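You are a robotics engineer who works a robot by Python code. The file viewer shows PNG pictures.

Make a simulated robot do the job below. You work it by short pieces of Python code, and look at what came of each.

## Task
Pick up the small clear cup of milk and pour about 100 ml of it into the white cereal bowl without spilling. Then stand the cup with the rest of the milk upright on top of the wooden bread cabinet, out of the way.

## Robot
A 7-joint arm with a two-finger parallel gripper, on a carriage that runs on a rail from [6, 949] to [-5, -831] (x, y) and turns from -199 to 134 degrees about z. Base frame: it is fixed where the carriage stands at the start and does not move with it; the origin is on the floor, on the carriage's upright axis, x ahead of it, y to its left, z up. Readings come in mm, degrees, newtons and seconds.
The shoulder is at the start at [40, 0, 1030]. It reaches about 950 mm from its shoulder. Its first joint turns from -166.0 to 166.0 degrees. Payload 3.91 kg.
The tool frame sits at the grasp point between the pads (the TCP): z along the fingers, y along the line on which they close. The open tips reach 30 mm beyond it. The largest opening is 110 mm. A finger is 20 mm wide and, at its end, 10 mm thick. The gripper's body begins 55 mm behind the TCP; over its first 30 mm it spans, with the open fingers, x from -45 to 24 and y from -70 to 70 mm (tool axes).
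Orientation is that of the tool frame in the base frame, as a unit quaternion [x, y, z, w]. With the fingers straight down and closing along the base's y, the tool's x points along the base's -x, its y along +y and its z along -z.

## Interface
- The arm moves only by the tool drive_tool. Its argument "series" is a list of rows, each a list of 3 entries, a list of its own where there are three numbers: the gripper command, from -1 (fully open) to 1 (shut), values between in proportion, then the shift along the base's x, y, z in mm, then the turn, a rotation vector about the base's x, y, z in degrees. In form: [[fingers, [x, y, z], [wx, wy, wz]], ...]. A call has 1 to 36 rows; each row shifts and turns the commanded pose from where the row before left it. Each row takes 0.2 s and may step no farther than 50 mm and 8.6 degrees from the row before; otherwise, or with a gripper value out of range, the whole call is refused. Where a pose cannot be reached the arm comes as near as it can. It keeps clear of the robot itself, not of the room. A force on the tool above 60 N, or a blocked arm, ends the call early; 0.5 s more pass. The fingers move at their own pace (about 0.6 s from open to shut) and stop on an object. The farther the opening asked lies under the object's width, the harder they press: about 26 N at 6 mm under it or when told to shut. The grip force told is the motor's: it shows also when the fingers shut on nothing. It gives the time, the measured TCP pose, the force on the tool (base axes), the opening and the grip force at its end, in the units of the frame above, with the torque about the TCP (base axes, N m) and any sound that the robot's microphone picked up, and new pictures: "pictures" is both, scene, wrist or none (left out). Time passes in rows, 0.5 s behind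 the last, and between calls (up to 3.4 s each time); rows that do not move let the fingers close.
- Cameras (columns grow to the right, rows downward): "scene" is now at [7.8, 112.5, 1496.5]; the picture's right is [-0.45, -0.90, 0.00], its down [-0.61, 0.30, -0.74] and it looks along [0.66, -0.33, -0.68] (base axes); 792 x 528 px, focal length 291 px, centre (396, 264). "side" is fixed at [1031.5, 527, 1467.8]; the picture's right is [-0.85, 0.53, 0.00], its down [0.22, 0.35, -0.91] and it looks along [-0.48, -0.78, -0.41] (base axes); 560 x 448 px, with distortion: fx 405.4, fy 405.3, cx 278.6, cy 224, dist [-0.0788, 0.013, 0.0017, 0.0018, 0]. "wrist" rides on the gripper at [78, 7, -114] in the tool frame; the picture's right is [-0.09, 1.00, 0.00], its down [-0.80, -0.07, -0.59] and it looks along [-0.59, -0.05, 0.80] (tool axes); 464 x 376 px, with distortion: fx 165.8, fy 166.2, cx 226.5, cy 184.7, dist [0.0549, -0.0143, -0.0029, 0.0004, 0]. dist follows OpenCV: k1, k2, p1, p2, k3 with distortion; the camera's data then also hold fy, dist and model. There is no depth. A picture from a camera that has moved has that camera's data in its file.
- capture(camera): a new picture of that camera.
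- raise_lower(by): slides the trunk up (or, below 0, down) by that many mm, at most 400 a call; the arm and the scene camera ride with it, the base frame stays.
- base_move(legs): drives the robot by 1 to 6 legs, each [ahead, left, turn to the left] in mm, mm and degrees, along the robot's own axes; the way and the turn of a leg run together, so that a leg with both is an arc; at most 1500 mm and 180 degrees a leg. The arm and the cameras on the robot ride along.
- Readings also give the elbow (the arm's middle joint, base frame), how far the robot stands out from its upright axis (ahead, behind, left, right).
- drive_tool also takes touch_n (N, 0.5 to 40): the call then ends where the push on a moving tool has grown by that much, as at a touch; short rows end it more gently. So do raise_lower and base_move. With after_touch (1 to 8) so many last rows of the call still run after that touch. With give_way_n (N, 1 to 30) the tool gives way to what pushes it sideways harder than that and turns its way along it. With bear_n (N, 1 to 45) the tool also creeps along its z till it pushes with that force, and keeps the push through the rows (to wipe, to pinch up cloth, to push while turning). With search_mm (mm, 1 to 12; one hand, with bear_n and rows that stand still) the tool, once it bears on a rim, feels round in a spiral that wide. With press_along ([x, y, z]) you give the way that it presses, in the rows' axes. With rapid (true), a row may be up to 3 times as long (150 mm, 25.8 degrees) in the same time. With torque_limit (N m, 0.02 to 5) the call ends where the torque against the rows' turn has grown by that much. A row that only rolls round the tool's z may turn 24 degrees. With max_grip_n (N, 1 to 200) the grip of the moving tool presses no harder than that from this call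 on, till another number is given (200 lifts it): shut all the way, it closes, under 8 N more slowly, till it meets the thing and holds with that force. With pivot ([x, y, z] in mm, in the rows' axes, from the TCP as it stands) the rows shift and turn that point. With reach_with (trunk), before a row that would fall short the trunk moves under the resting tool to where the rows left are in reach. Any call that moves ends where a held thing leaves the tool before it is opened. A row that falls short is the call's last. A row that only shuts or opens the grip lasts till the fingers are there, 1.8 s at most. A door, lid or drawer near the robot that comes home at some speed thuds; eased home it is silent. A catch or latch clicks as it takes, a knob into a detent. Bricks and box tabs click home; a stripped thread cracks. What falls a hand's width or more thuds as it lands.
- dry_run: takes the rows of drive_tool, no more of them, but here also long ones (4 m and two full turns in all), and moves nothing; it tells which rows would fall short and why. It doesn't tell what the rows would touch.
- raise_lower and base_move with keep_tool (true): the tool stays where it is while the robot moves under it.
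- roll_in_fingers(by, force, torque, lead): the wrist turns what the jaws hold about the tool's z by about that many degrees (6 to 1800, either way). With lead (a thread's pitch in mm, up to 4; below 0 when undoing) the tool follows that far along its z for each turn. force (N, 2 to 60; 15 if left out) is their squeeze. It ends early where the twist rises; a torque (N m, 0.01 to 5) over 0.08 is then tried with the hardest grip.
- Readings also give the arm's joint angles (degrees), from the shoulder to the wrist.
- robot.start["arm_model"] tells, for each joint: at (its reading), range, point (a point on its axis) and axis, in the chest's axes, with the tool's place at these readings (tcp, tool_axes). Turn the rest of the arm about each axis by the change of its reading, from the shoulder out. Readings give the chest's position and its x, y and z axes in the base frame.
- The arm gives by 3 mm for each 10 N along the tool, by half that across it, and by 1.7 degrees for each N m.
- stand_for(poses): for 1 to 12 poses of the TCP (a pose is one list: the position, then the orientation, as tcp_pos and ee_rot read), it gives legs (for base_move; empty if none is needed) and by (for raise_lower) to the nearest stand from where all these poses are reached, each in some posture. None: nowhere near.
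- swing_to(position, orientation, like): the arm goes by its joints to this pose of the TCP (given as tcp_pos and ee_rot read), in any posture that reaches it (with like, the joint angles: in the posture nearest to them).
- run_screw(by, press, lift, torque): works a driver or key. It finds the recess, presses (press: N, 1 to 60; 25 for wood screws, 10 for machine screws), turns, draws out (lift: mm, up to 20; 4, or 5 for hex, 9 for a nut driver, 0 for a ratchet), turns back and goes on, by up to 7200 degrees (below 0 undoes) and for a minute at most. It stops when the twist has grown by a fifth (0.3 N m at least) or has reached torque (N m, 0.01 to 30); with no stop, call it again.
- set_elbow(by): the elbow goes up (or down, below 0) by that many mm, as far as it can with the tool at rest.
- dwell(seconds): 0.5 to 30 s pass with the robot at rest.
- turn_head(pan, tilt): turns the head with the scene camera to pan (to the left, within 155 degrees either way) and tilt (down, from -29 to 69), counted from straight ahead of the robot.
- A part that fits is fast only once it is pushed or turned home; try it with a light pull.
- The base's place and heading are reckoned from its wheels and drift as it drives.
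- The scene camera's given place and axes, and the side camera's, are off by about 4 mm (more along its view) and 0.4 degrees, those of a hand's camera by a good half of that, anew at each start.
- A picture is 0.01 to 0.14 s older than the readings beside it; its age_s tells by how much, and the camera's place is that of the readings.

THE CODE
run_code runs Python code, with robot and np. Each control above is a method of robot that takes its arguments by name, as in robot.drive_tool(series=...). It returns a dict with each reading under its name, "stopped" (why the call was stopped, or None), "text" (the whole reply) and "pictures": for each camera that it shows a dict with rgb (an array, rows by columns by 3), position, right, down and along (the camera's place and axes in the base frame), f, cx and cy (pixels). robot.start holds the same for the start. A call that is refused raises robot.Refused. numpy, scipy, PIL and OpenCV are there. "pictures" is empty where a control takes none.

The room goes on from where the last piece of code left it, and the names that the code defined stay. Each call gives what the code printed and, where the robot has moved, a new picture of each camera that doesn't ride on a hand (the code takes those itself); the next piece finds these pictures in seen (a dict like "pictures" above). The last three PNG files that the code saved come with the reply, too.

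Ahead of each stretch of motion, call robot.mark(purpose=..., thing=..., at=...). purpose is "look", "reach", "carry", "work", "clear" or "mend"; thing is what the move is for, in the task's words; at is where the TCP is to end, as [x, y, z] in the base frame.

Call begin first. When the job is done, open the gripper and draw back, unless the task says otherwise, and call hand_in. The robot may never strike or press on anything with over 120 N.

Request:
begin()

```text
The code runs in /workdir/runs/start0.
t: 0.0
tcp_pos: [333.3, 67.0, 1393.9]
ee_rot: [0.0, 1.0, 0.0, 0.0]
ft_force: [-0.4, -0.8, 0.4]
wrist_torque: [-0.01, 0.02, -0.01]
finger_gap: 109.9
grasp_force: 0.0
joint angles: [-13.6, -6.9, -0.5, 71.8, -0.1, 115.2, 13.1]
elbow: [34.8, -2.4, 1412.6]
trunk travel left (down, up): [-475.0, 115.0]
robot x, y, heading: [-1.8, -0.5, -0.1]
stands out: [382.0, 209.0, 1160.0, 1041.0]
chest position: [-0.2, 0.2, 1029.6]
chest axes: [[1.0, 0.0, 0.0], [0.0, 1.0, 0.0], [0.0, 0.0, 1.0]]
head pan, tilt: [-26.5, 42.6]
at 0 s; pictures: scene, side
```

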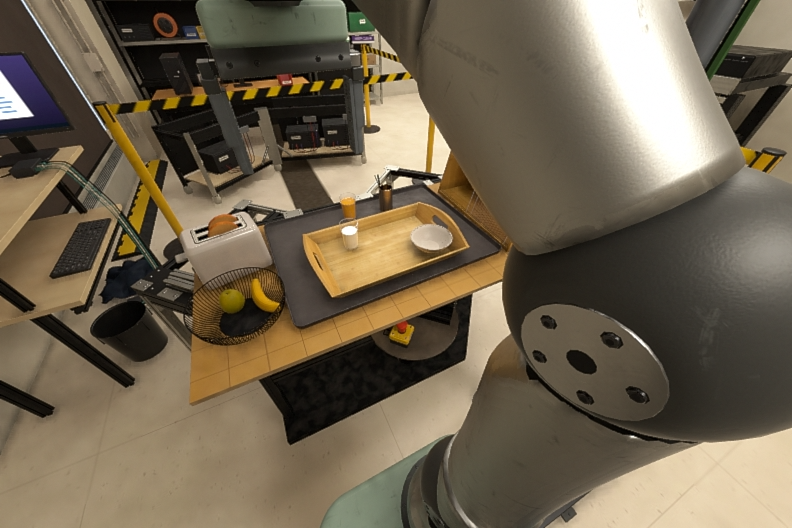

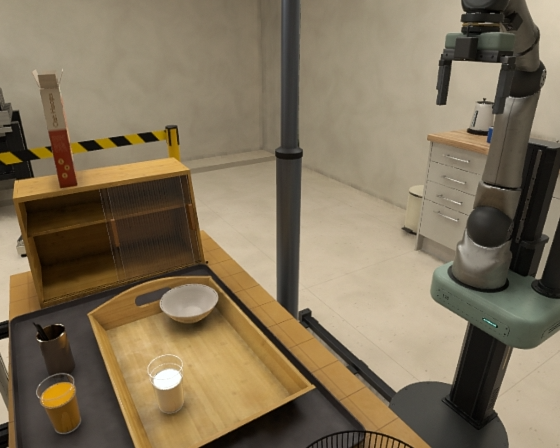

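```python
from PIL import Image
import cv2
st=robot.start
print({k:v for k,v in st.items() if k not in('pictures','text')})
for k,p in st['pictures'].items():
    print(k,{a:b for a,b in p.items() if a!='rgb'})
def crop(p,box,s,name):
    im=Image.fromarray(p['rgb'] if isinstance(p,dict) else p).crop(box)
    im=im.resize((im.width*s,im.height*s),Image.BICUBIC); im.save(name)
crop(st['pictures']['scene'],(290,140,530,320),5,'a.png')
crop(st['pictures']['side'],(0,248,280,448),4,'b.png')
w=robot.capture(camera='wrist')
print(w.keys())
p=w['pictures']['wrist'];print({a:b for a,b in p.items() if a!='rgb'})
crop(p,(0,0,464,376),2,'c.png')
```

```text
{'stopped': None, 't': 0.0, 'tcp_pos': [333.3, 67.0, 1393.9], 'ee_rot': [0.0, 1.0, 0.0, 0.0], 'ft_force': [-0.4, -0.8, 0.4], 'wrist_torque': [-0.01, 0.02, -0.01], 'finger_gap': 109.9, 'grasp_force': 0.0, 'joint angles': [-13.6, -6.9, -0.5, 71.8, -0.1, 115.2, 13.1], 'elbow': [34.8, -2.4, 1412.6], 'trunk travel left (down, up)': [-475.0, 115.0], 'robot x, y, heading': [-1.8, -0.5, -0.1], 'stands out': [382.0, 209.0, 1160.0, 1041.0], 'chest position': [-0.2, 0.2, 1029.6], 'chest axes': [[1.0, 0.0, 0.0], [0.0, 1.0, 0.0], [0.0, 0.0, 1.0]], 'head pan, tilt': [-26.5, 42.6], 'arm_model': {'at': [-13.6, -6.94, -0.52, 71.75, -0.08, 115.16, 13.05], 'range': [[-164.0, 164.0], [-84.0, 118.0], [-147.0, 147.0], [2.0, 147.0], [-164.0, 164.0], [-115.0, 115.0], [-172.0, 172.0]], 'point': [[40.0, 0.0, -160.0], [40.0, 0.0, 0.0], [26.6, -3.2, 113.2], [31.9, -2.3, 381.8], [117.8, 17.5, 465.0], [333.6, 67.6, 569.2], [333.6, 67.6, 499.2]], 'axis': [[0.0, 0.0, -1.0], [-0.2351, 0.972, 0.0], [-0.1175, -0.0284, 0.9927], [-0.2263, 0.9741, 0.0011], [0.8815, 0.2043, 0.4256], [-0.2257, 0.9742, -0.0001], [0.0005, 0.0, -1.0]], 'slides': [False, False, False, False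, False, False, False], 'tcp': [333.7, 67.6, 364.2], 'tool_axes': [[-1.0, 0.0001, -0.0005], [0.0001, 1.0, 0.0], [0.0005, 0.0, -1.0]]}}
scene {'position': array([   7.8,  112.5, 1496.5]), 'right': array([-0.4457, -0.8952,  0.    ]), 'down': array([-0.6059,  0.3017, -0.7361]), 'along': array([ 0.659 , -0.3281, -0.6768]), 'f': 290.7, 'cx': 396.0, 'cy': 264.0, 'age_s': 0.017}
wrist {'position': array([ 255.3,   75.1, 1507. ]), 'right': array([8.96e-02, 9.96e-01, 2.00e-04]), 'down': array([ 0.8006, -0.0721,  0.5949]), 'along': array([ 0.5926, -0.0531, -0.8038]), 'f': 165.8, 'cx': 226.5, 'cy': 184.7, 'fy': 166.2, 'dist': array([ 0.0549, -0.0143, -0.0029,  0.0004,  0.    ]), 'model': 'radial', 'age_s': 0.041}
side {'position': array([1031.5,  527. , 1467.8]), 'right': array([-0.8499,  0.5269,  0.    ]), 'down': array([ 0.2158,  0.3481, -0.9123]), 'along': array([-0.4807, -0.7753, -0.4096]), 'f': 405.4, 'cx': 278.6, 'cy': 224.0, 'fy': 405.3, 'dist': array([-0.0788,  0.013 ,  0.0017,  0.0018,  0.    ]), 'model': 'radial', 'age_s': 0.025}
dict_keys(['stopped', 'text', 'taken', 'pictures'])
{'position': array([ 255.3,   75.1, 1507. ]), 'right': array([8.96e-02, 9.96e-01, 2.00e-04]), 'down': array([ 0.8006, -0.0721,  0.5949]), 'along': array([ 0.5926, -0.0531, -0.8038]), 'f': 165.8, 'cx': 226.5, 'cy': 184.7, 'fy': 166.2, 'dist': array([ 0.0549, -0.0143, -0.0029,  0.0004,  0.    ]), 'model': 'radial', 'age_s': 0.041}
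at 0 s; pictures: a.png, b.png, c.png
```

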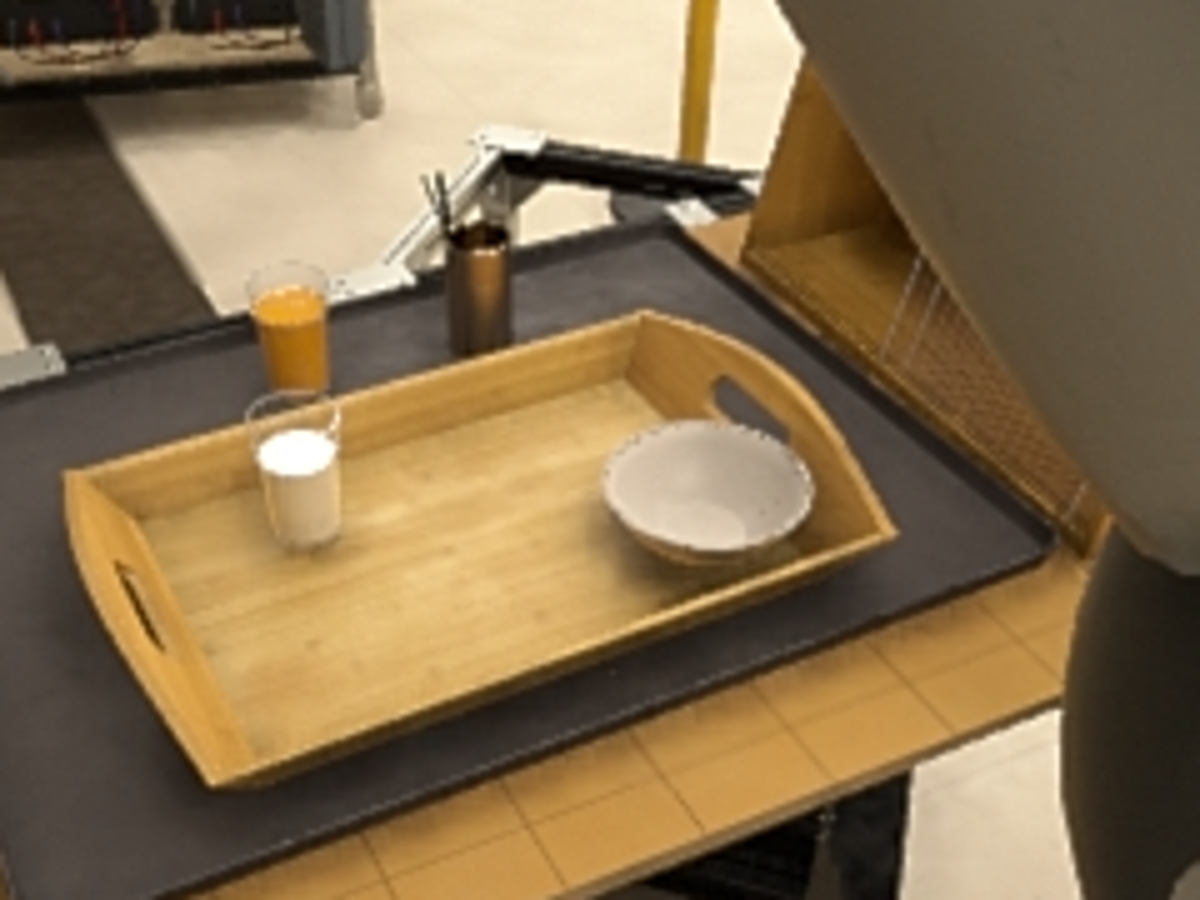

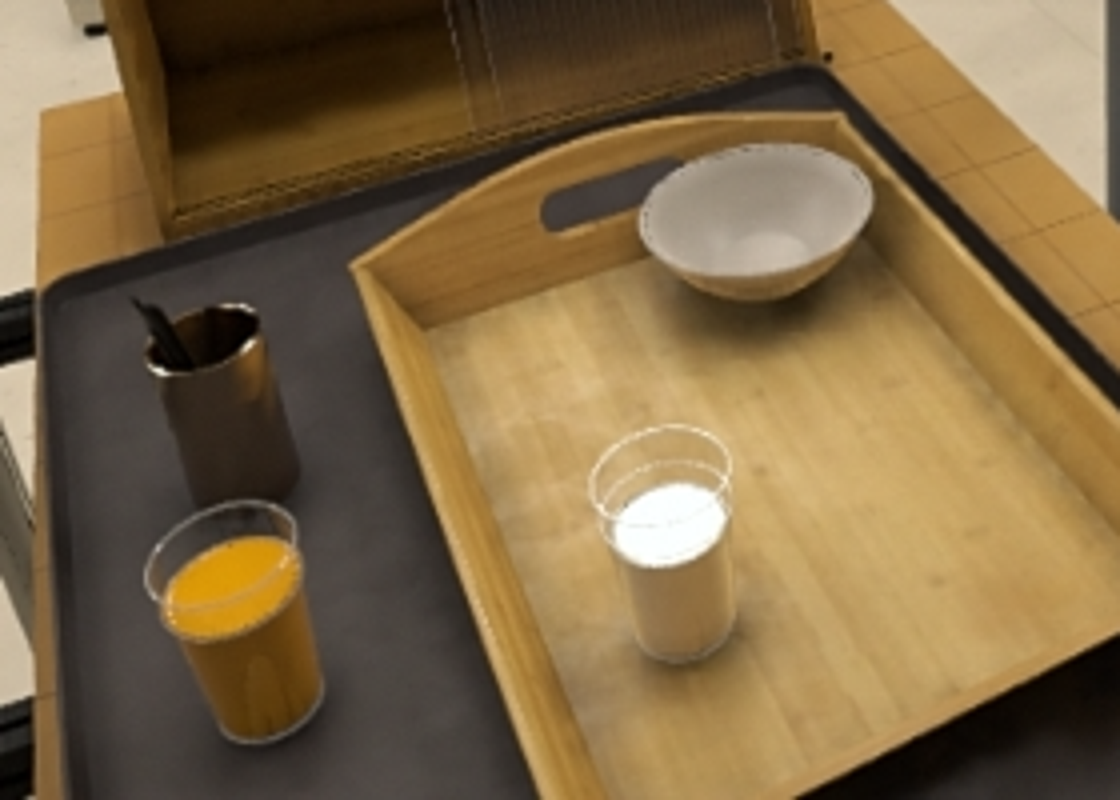

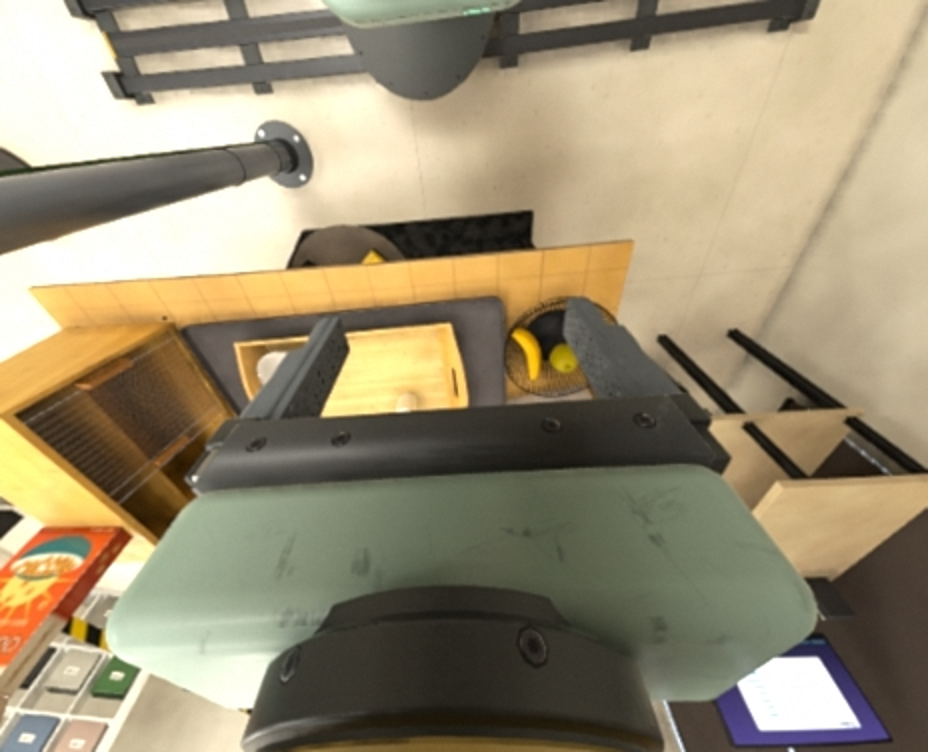

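```python
from scipy.spatial.transform import Rotation as Rot
from scipy.optimize import least_squares
np.set_printoptions(precision=1,suppress=True,linewidth=150)
def KD(p):
    return np.array([[p['f'],0,p['cx']],[0,p.get('fy',p['f']),p['cy']],[0,0,1.]]),np.array(p.get('dist',np.zeros(5)),float)
def RM(p): return np.array([p['right'],p['down'],p['along']],float)
def ray(p,uv):
    K,D=KD(p)
    x=cv2.undistortPointsIter(np.array([[uv]],float),K,D,None,None,(3,100,1e-9))[0,0]
    d=RM(p).T@np.array([x[0],x[1],1]);return np.array(p['position'],float),d/np.linalg.norm(d)
def proj(p,X):
    K,D=KD(p);X=np.atleast_2d(X).astype(float)
    c=(X-p['position'])@RM(p).T
    return cv2.projectPoints(c,np.zeros(3),np.zeros(3),K,D)[0][:,0]
def tri(*obs):
    A=np.zeros((3,3));b=np.zeros(3);rs=[ray(*o) for o in obs]
    for o,d in rs:
        M=np.eye(3)-np.outer(d,d);A+=M;b+=M@o
    X=np.linalg.solve(A,b)
    return X,[round(float(np.linalg.norm(np.cross(X-o,d))),1) for o,d in rs]
def onz(p,uv,z):
    o,d=ray(p,uv);return o+d*(z-o[2])/d[2]
S0=st['pictures']['scene'];D0=st['pictures']['side'];W0=st['pictures']['wrist']
def a(u,v): return (S0,(290+(u+.5)/5-.5,140+(v+.5)/5-.5))
def b(u,v): return (D0,((u+.5)/4-.5,248+(v+.5)/4-.5))
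def c(u,v): return (W0,((u+.5)/2-.5,(v+.5)/2-.5))
for n,o in dict(milk=(a(297,452),b(669,525)),rim=(a(293,416),b(660,475)),bowl=(a(708,486),b(756,210)),bowlbot=(a(708,523),b(769,250)),
  trayc=(a(645,312),b(353,265)),trayc2=(a(896,534),b(843,113),c(235,342)),trayfloor=(a(626,377),b(426,329)),oj=(a(290,306),b(234,586)),pen=(a(479,237),b(202,339)),cabfoot=(a(741,262),b(166,243))).items():
    print(n,*tri(*o))
print('pole',onz(*c(284,153),0))
# average several frames for less noise
def avg(cam,n=12):
    ps=[robot.capture(camera=cam)['pictures'][cam] for i in range(n)]
    p=dict(ps[0]);p['f32']=np.mean([q['rgb'].astype(np.float32) for q in ps],0);p['rgb']=p['f32'].round().astype(np.uint8);return p
S0=avg('scene');D0=avg('side');W0=avg('wrist')
crop(S0,(330,205,375,260),18,'a.png')
crop(D0,(135,345,200,420),14,'b.png')
crop(D0,(0,50,320,320),4,'c.png')
```

```text
milk [ 901.1 -129.2  835.8] [3.1, 3.1]
rim [ 901.  -130.1  869.2] [2.7, 2.7]
bowl [ 750.1 -407.9  812.5] [2.1, 2.1]
bowlbot [ 744.9 -407.2  778.3] [3.5, 3.5]
trayc [1007.7 -499.8  804.7] [2.1, 2.1]
trayc2 [ 643.  -501.5  806.4] [6.7, 0.5, 7.0]
trayfloor [ 974.1 -462.5  763.8] [3.5, 3.5]
oj [1105.9 -196.7  838.1] [2.6, 2.6]
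pen [1099.8 -377.   864.8] [2.2, 2.2]
cabfoot [1127.5 -685.6  751. ] [2.3, 2.3]
pole [ 311.2 -565.3    0. ]
at 0 s; pictures: a.png, b.png, c.png
```

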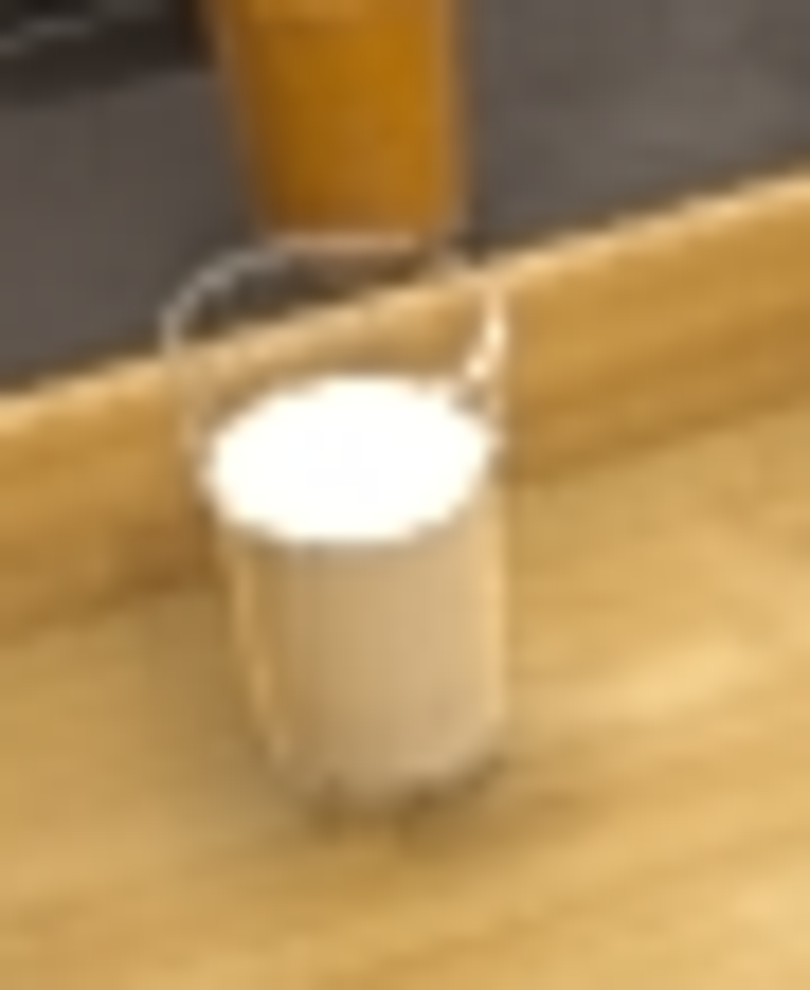

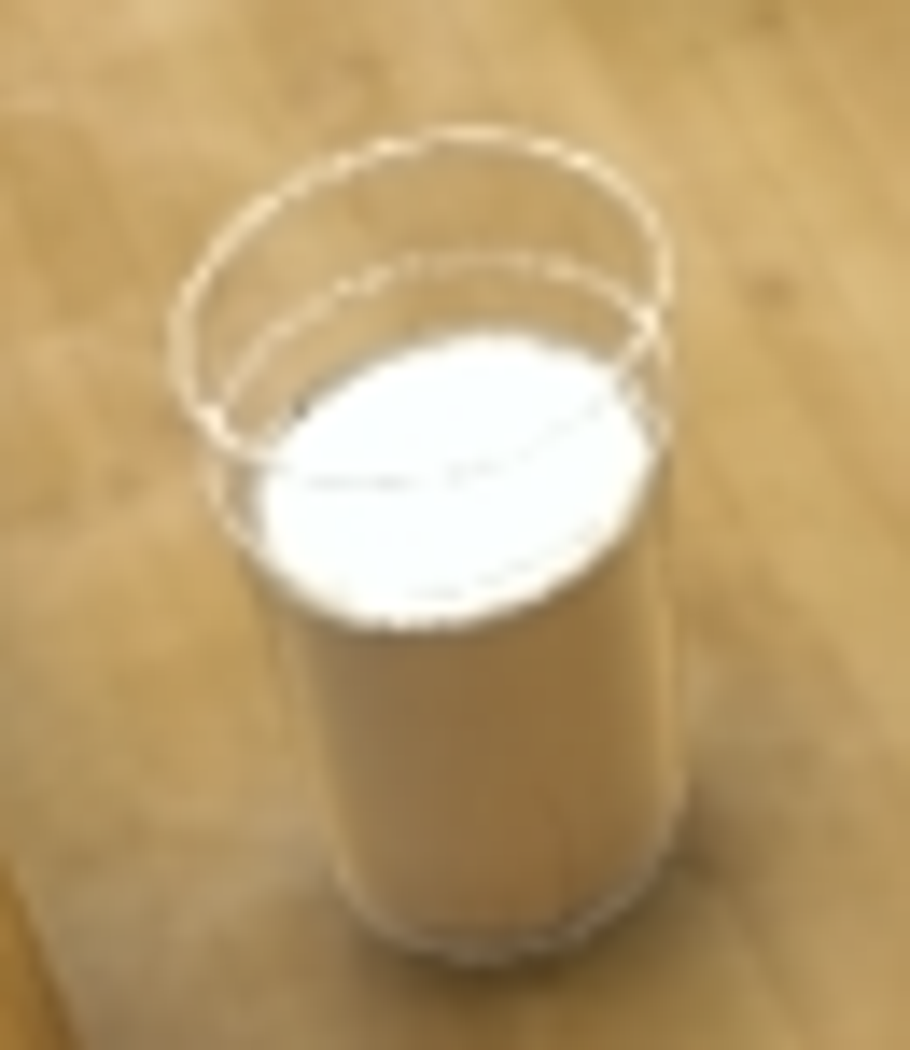

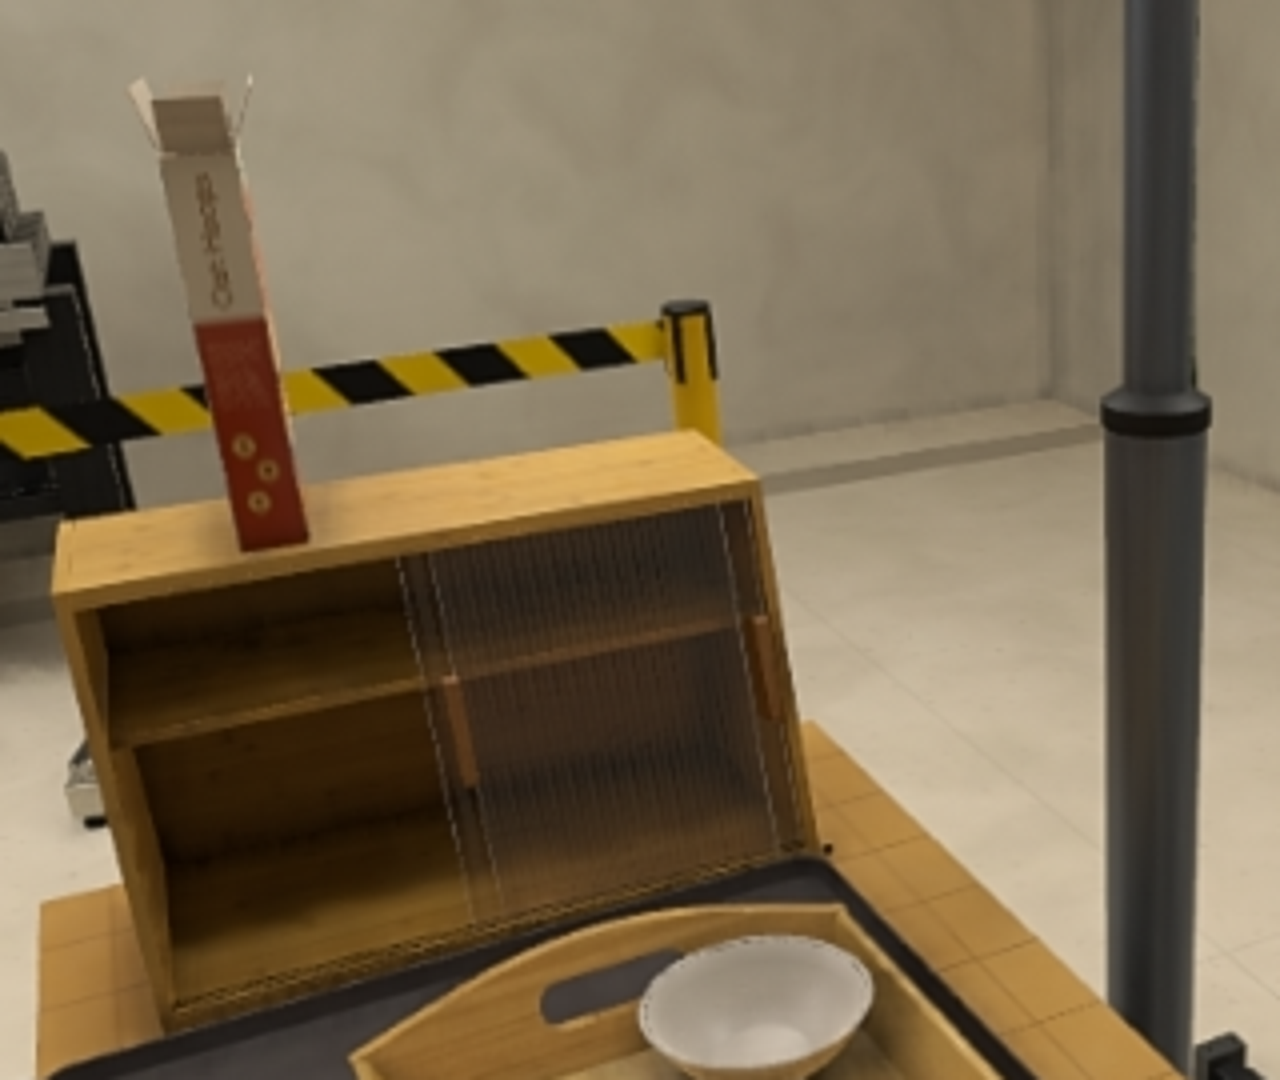

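```python
crop(W0,(0,30,200,340),4,'a.png')
crop(W0,(0,130,150,290),7,'b.png')
crop(D0,(380,0,560,448),3,'c.png')
def d(u,v): return (D0,((u+.5)/4-.5,50+(v+.5)/4-.5))
print(tri(d(761,480),c(7,413)))
print(tri(d(827,849),c(164,318)))
print(tri(d(810,721),c(29,287)))
```

```text
(array([ 600.4, -720.5, 1081.3]), [5.9, 5.9])
(array([ 589.8, -668.7,  758.6]), [1.7, 1.7])
(array([ 496.4, -935.1,  751.6]), [5.5, 5.5])
at 0 s; pictures: a.png, b.png, c.png
```

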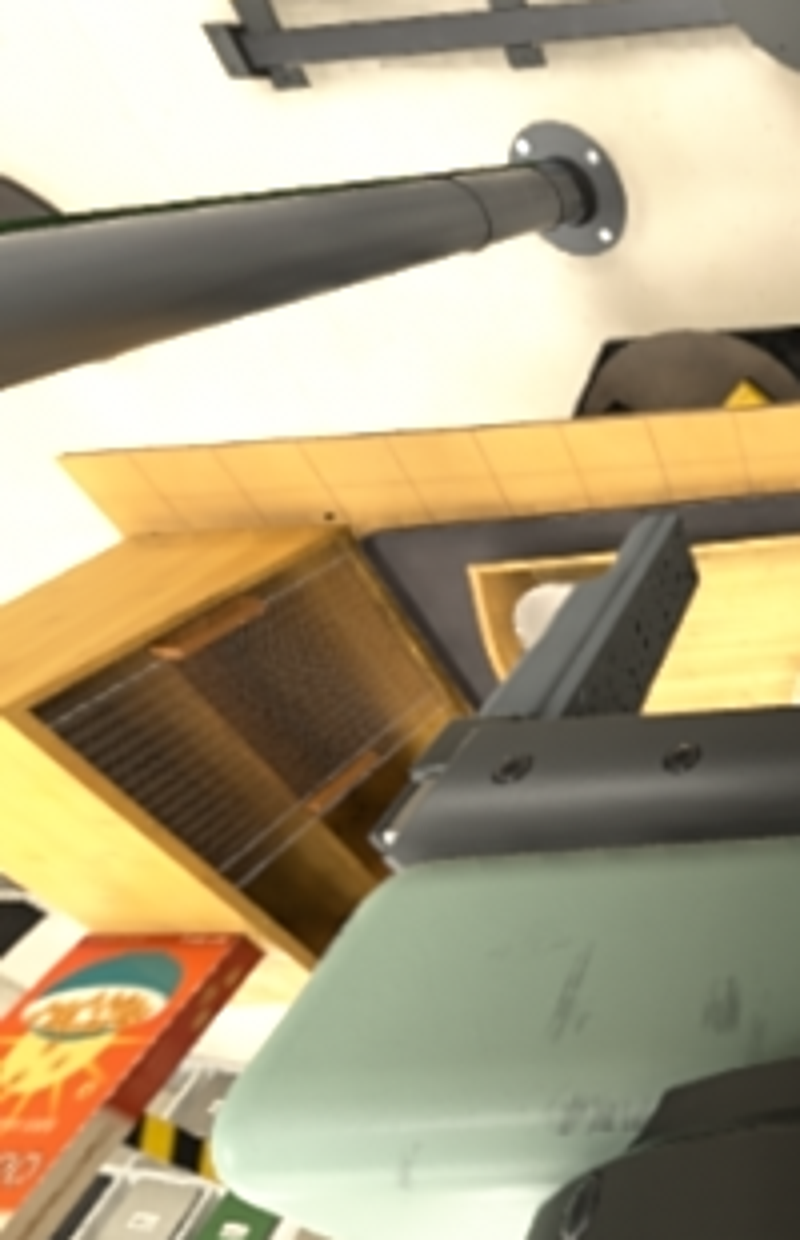

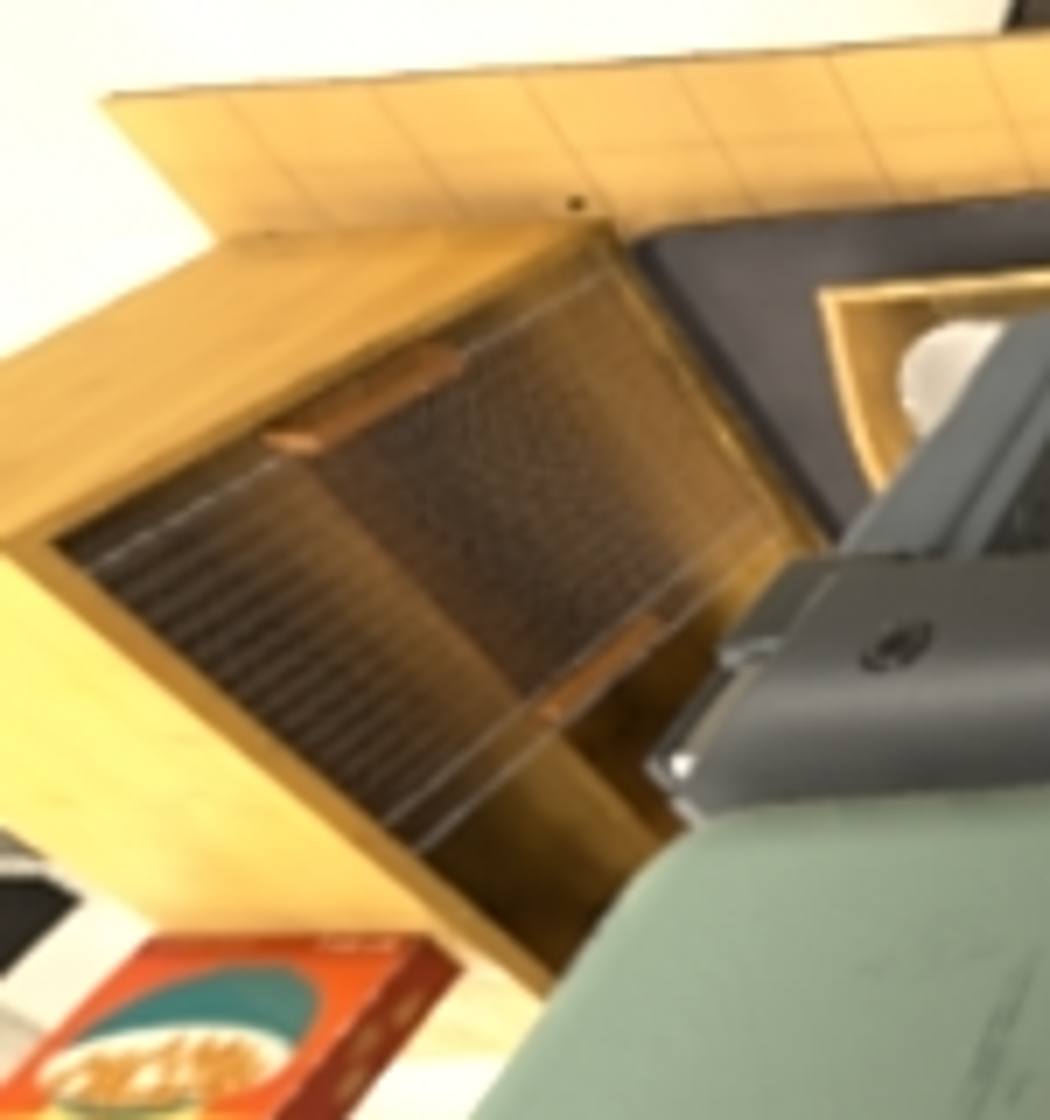

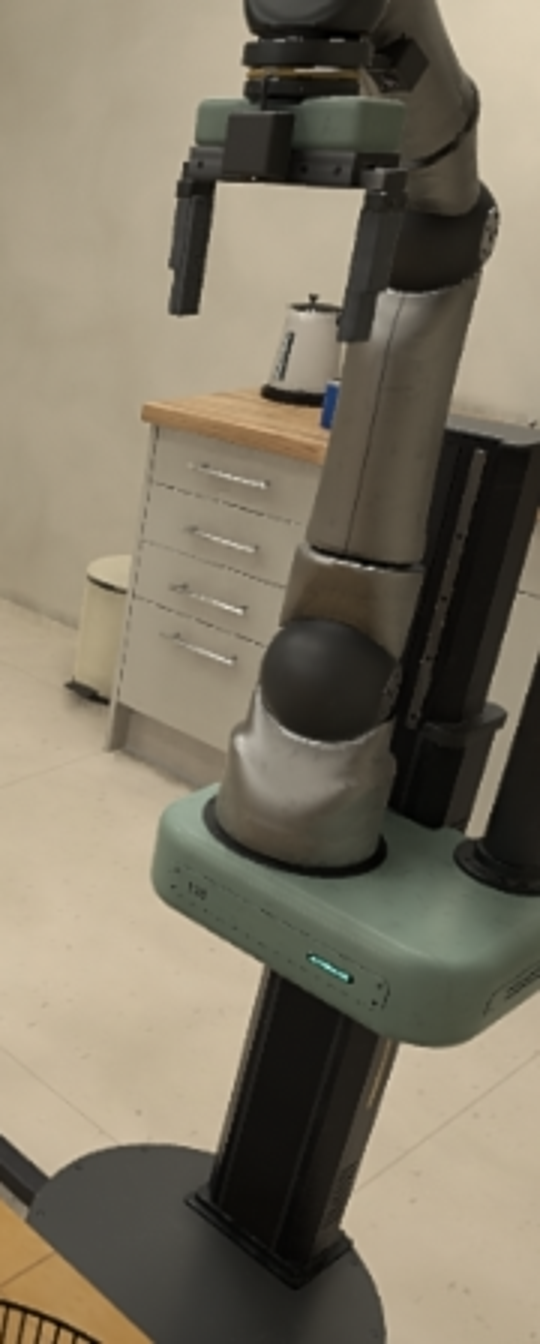

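```python
def e(u,v): return (W0,((u+.5)/7-.5,130+(v+.5)/7-.5))
def e4(u,v): return (W0,((u+.5)/4-.5,30+(v+.5)/4-.5))
print('box corner',tri(d(308,541),e(428,935)),tri(d(242,551),e(466,968)))
print('inner corner',tri(d(751,498),e(50,541)))
for uv in [(761,480),(695,430),(53,594),(62,521)]: print(onz(*d(*uv),1080))
# pole: tangent rays in plan
obs=[d(1107,480),d(1205,480),d(1109,950),d(1194,950),e4(200,333),e4(400,272),e4(200,207),e4(400,184)]
def res(x,obs):
    r=[]
    for o in obs:
        p,dd=ray(*o);n=np.array([-dd[1],dd[0]]);n/=np.linalg.norm(n);r.append(abs(n@(x[:2]-p[:2]))-x[2])
    return r
s=least_squares(res,[311,-565,44],args=(obs,));print(s.x,s.fun)
obs2=[d(1126,50),d(1197,50),d(1124,350),d(1192,350),(S0,(693,15)),(S0,(728,30))]
s=least_squares(res,[311,-565,28],args=(obs2,));print(s.x,s.fun)
print('tray',[onz(*a(*uv),805) for uv in [(66,473),(213,787),(896,534),(645,312)]])
print('basket',onz(S0,(285,295),840),onz(S0,(235,345),840),'toaster',onz(S0,(272,265),760))
am=st['arm_model'];q0=np.array(am['at']);AX=np.array(am['axis']);PT=np.array(am['point']);RG=np.array(am['range'])
AX/=np.linalg.norm(AX,axis=1)[:,None]
def fk(q,chest=(0,0,1029.6)):
    R=np.eye(3);t=np.array(chest,float);pts=[]
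    for i in range(7):
        pts.append(R@PT[i]+t)
        Ri=Rot.from_rotvec(AX[i]*np.radians(q[i]-q0[i])).as_matrix()
        t=t+R@(PT[i]-Ri@PT[i]);R=R@Ri
    return R@np.array(am['tcp'])+t,R@np.array(am['tool_axes']).T,np.array(pts)
def handR(yaw,pitch):
    y,p=np.radians([yaw,pitch])
    z=np.array([np.cos(y)*np.cos(p),np.sin(y)*np.cos(p),-np.sin(p)])
    x=np.array([np.cos(y)*np.sin(p),np.sin(y)*np.sin(p),np.cos(p)])
    return np.array([x,np.cross(z,x),z]).T
def ik(P,R,qi,chest,q3=None):
    def f(q):
        p,r,_=fk(q,chest)
        return np.r_[p-P,300*Rot.from_matrix(r@R.T).as_rotvec(),0.003*(q-qi),0 if q3 is None else 0.3*(q[2]-q3)]
    s=least_squares(f,np.clip(qi,RG[:,0]+.1,RG[:,1]-.1),bounds=(RG[:,0],RG[:,1]))
    return s.x,np.linalg.norm(s.fun[:6])
for sg in (1,-1):
    print(ik(np.array([901,-130,835]),handR(-25,20),np.array([0,70,0,50,sg*110,40,sg*70]),(0,-170,1030)))
crop(S0,(640,0,792,180),5,'a.png')
print(robot.dry_run(series=[[-1,[200,0,-200],[0,-30,0]]]))
```

```text
box corner (array([ 949.5, -755.6, 1085.9]), [2.4, 2.4]) (array([ 995.5, -762.6, 1084.4]), [2.8, 2.8])
inner corner (array([ 610. , -725.9, 1069.4]), [2.3, 2.3])
[ 594.6 -744.2 1080. ]
[ 588.9 -935.7 1080. ]
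[1124.9 -761.7 1080. ]
[1119.1 -958.4 1080. ]
[ 317.8 -560.5   41.4] [-0.4 -0.9 -1.3 -1.   1.6  0.1  1.8  0.1]
[ 309.4 -572.6   26.7] [ 0.2  0.5  1.1  0.8 -1.3 -1.3]
tray [array([1001.3,   29.7,  805. ]), array([633.5,  23.9, 805. ]), array([ 646.6, -511.5,  805. ]), array([1010.3, -502.2,  805. ])]
basket [672.4 152.4 840. ] [556.4 299.9 840. ] toaster [926.1 171.9 760. ]
(array([-23.7,  81.6, -36.6,  47.3, 108.5, -19.2, 121.7]), np.float64(0.0005520924894889015))
(array([  -7.5,   77.3,    6.3,   47.3, -110.4,   36.6,  -59. ]), np.float64(4.874407682119488e-05))
{'stopped': None, 'text': 'every row is in reach', 'every row is in reach': '', 'pictures': {}}
at 0 s; pictures: scene, side, a.png
```

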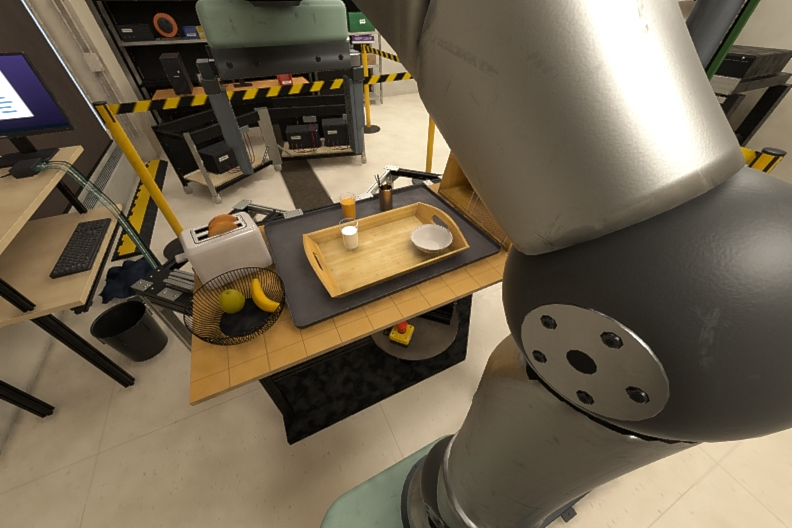

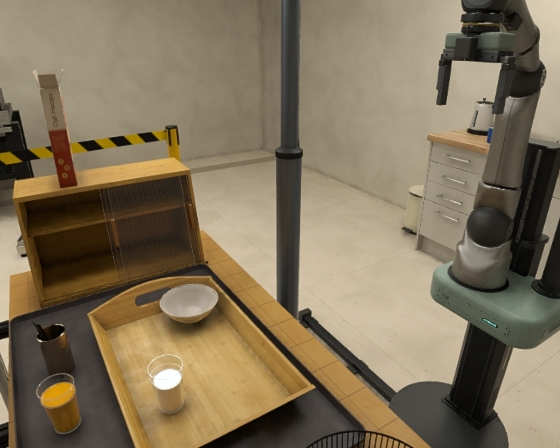

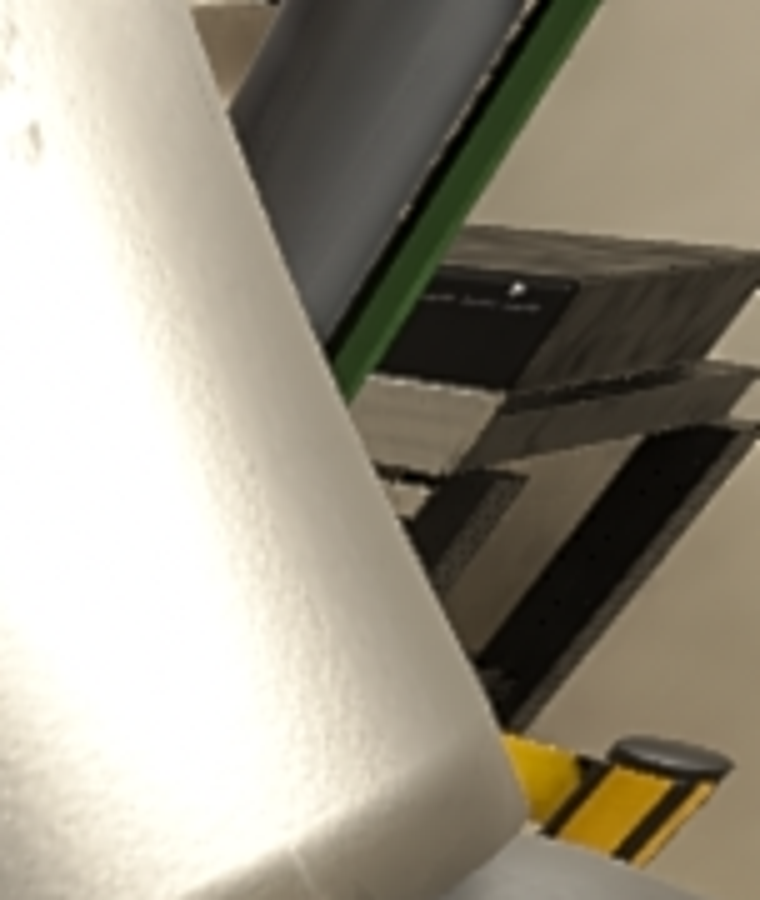

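```python
POLE=np.array([315,-563.])
def poledist(q,chest):
    p,R,pts=fk(q,chest)
    chain=[pts[1],pts[2],pts[3],pts[4],pts[5],p];m=1e9
    for A,B in zip(chain[:-1],chain[1:]):
        for t in np.linspace(0,1,20):
            X=A+(B-A)*t;dd=np.linalg.norm(X[:2]-POLE)
            if dd<m:m=dd;z=X[2]
    return round(m),round(z)
for h in (0,100):
  for y0 in (-120,-160,-200,-240):
    for yaw in (-65,-80,-95):
        ch=(0,y0,1030+h)
        q,er=ik(np.array([670,-800,1084+75]),handR(yaw,15),np.array([30,60,0,50,-90,40,-90]),ch,q3=0)
        print(h,y0,yaw,q,round(er,1),poledist(q,ch))
```

```text
0 -120 -65 [  42.7   70.7   -0.    11.7  -44.7   30.4 -133.9] 17.8 (139, 1176)
0 -120 -80 [  39.7   71.3    0.    11.7  -61.6   42.3 -115.6] 40.7 (165, 1169)
0 -120 -95 [  37.5   72.    -0.1   11.7  -69.7   54.1 -105.9] 72.2 (184, 1162)
0 -160 -65 [  40.1   62.7    0.    26.8  -56.7   29.1 -120.1] 0.0 (131, 1210)
0 -160 -80 [  37.    70.7    0.    11.7  -62.3   46.6 -114.9] 19.1 (156, 1164)
0 -160 -95 [  34.9   71.5   -0.    11.7  -70.    58.3 -105.5] 52.3 (173, 1155)
0 -200 -65 [  37.6   53.4    0.    44.7  -73.2   27.7 -101.2] 0.0 (120, 1246)
0 -200 -80 [  34.2   67.4    0.    17.3  -65.2   49.7 -110.7] 0.0 (146, 1169)
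0 -200 -95 [  32.2   71.     0.    11.7  -70.4   62.7 -105.1] 33.8 (160, 1143)
0 -240 -65 [ 34.9  47.8   0.   55.4 -82.8  29.3 -89.7] 0.0 (108, 1266)
0 -240 -80 [ 31.5  56.1   0.   39.6 -75.   48.5 -95.7] 0.0 (132, 1225)
0 -240 -95 [  29.4   70.6   -0.    11.7  -70.8   67.1 -104.6] 17.0 (146, 1135)
100 -120 -65 [  42.5   78.     0.    11.7  -54.5   26.9 -122.6] 1.5 (141, 1210)
100 -120 -80 [  39.5   78.4    0.    11.7  -68.1   40.6 -106.5] 25.8 (167, 1207)
100 -120 -95 [ 37.4  78.8  -0.   11.7 -73.4  53.3 -98.4] 58.6 (185, 1202)
100 -160 -65 [ 40.1  63.4   0.   41.2 -85.9  24.  -87.7] 0.0 (131, 1274)
100 -160 -80 [  36.8   78.     0.    11.7  -68.4   45.  -105.8] 3.7 (158, 1200)
100 -160 -95 [ 34.8  78.5   0.   11.7 -73.4  57.6 -98. ] 38.3 (174, 1194)
100 -200 -65 [ 37.6  57.1  -0.   53.7 -98.   26.7 -73.4] 0.0 (120, 1300)
100 -200 -80 [ 34.2  65.2   0.   37.6 -81.5  44.4 -86.9] 0.0 (146, 1262)
100 -200 -95 [ 32.1  78.2   0.   11.7 -73.4  62.  -97.5] 19.5 (161, 1186)
100 -240 -65 [  34.8   52.4   -0.    62.9 -104.2   30.   -65.2] 0.0 (108, 1321)
100 -240 -80 [ 31.5  59.2  -0.   49.6 -86.9  46.4 -78.1] 0.0 (132, 1292)
100 -240 -95 [ 29.3  78.    0.   11.7 -73.5  66.5 -97. ] 2.3 (147, 1178)
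at 0 s; pictures: none, as the robot has not moved
```

```python
def show(r):
    for k in ['stopped','t','tcp_pos','ee_rot','ft_force','wrist_torque','finger_gap','grasp_force','joint angles','elbow','robot x, y, heading','chest position']:
        if k in r: print(k,r[k])
    for k in r:
        if k not in st and k not in('text','pictures'): print(k,r[k])
robot.mark(purpose='reach',thing='small clear cup of milk',at=[901,-130,827])
r=robot.base_move(legs=[[0,-220,0]])
print(r['text'])
S1=avg('scene',8);W1=avg('wrist',8)
crop(W1,(0,0,464,376),3,'a.png')
uv=proj(S1,[820,-270,800])[0].astype(int);print(uv)
crop(S1,(uv[0]-120,uv[1]-90,uv[0]+120,uv[1]+90),5,'b.png')
```

```text
t: 2.2
tcp_pos: [332.8, -153.1, 1394.1]
ee_rot: [-0.001, 1.0, 0.0, 0.0]
ft_force: [0.6, 0.0, -0.9]
wrist_torque: [0.03, 0.03, -0.01]
finger_gap: 109.9
grasp_force: 0.1
joint angles: [-13.6, -6.9, -0.5, 71.8, -0.1, 115.2, 13.1]
elbow: [31.5, -222.1, 1412.4]
trunk travel left (down, up): [-475.0, 115.0]
robot x, y, heading: [-0.3, -217.7, 0.2]
stands out: [382.0, 209.0, 1380.0, 821.0]
chest position: [-1.5, -219.6, 1030.1]
chest axes: [[1.0, 0.0014, -0.0001], [-0.0014, 1.0, 0.0], [0.0001, 0.0, 1.0]]
head pan, tilt: [-26.5, 42.6]
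[336 256]
at 2 s; pictures: scene, side, a.png, b.png
```

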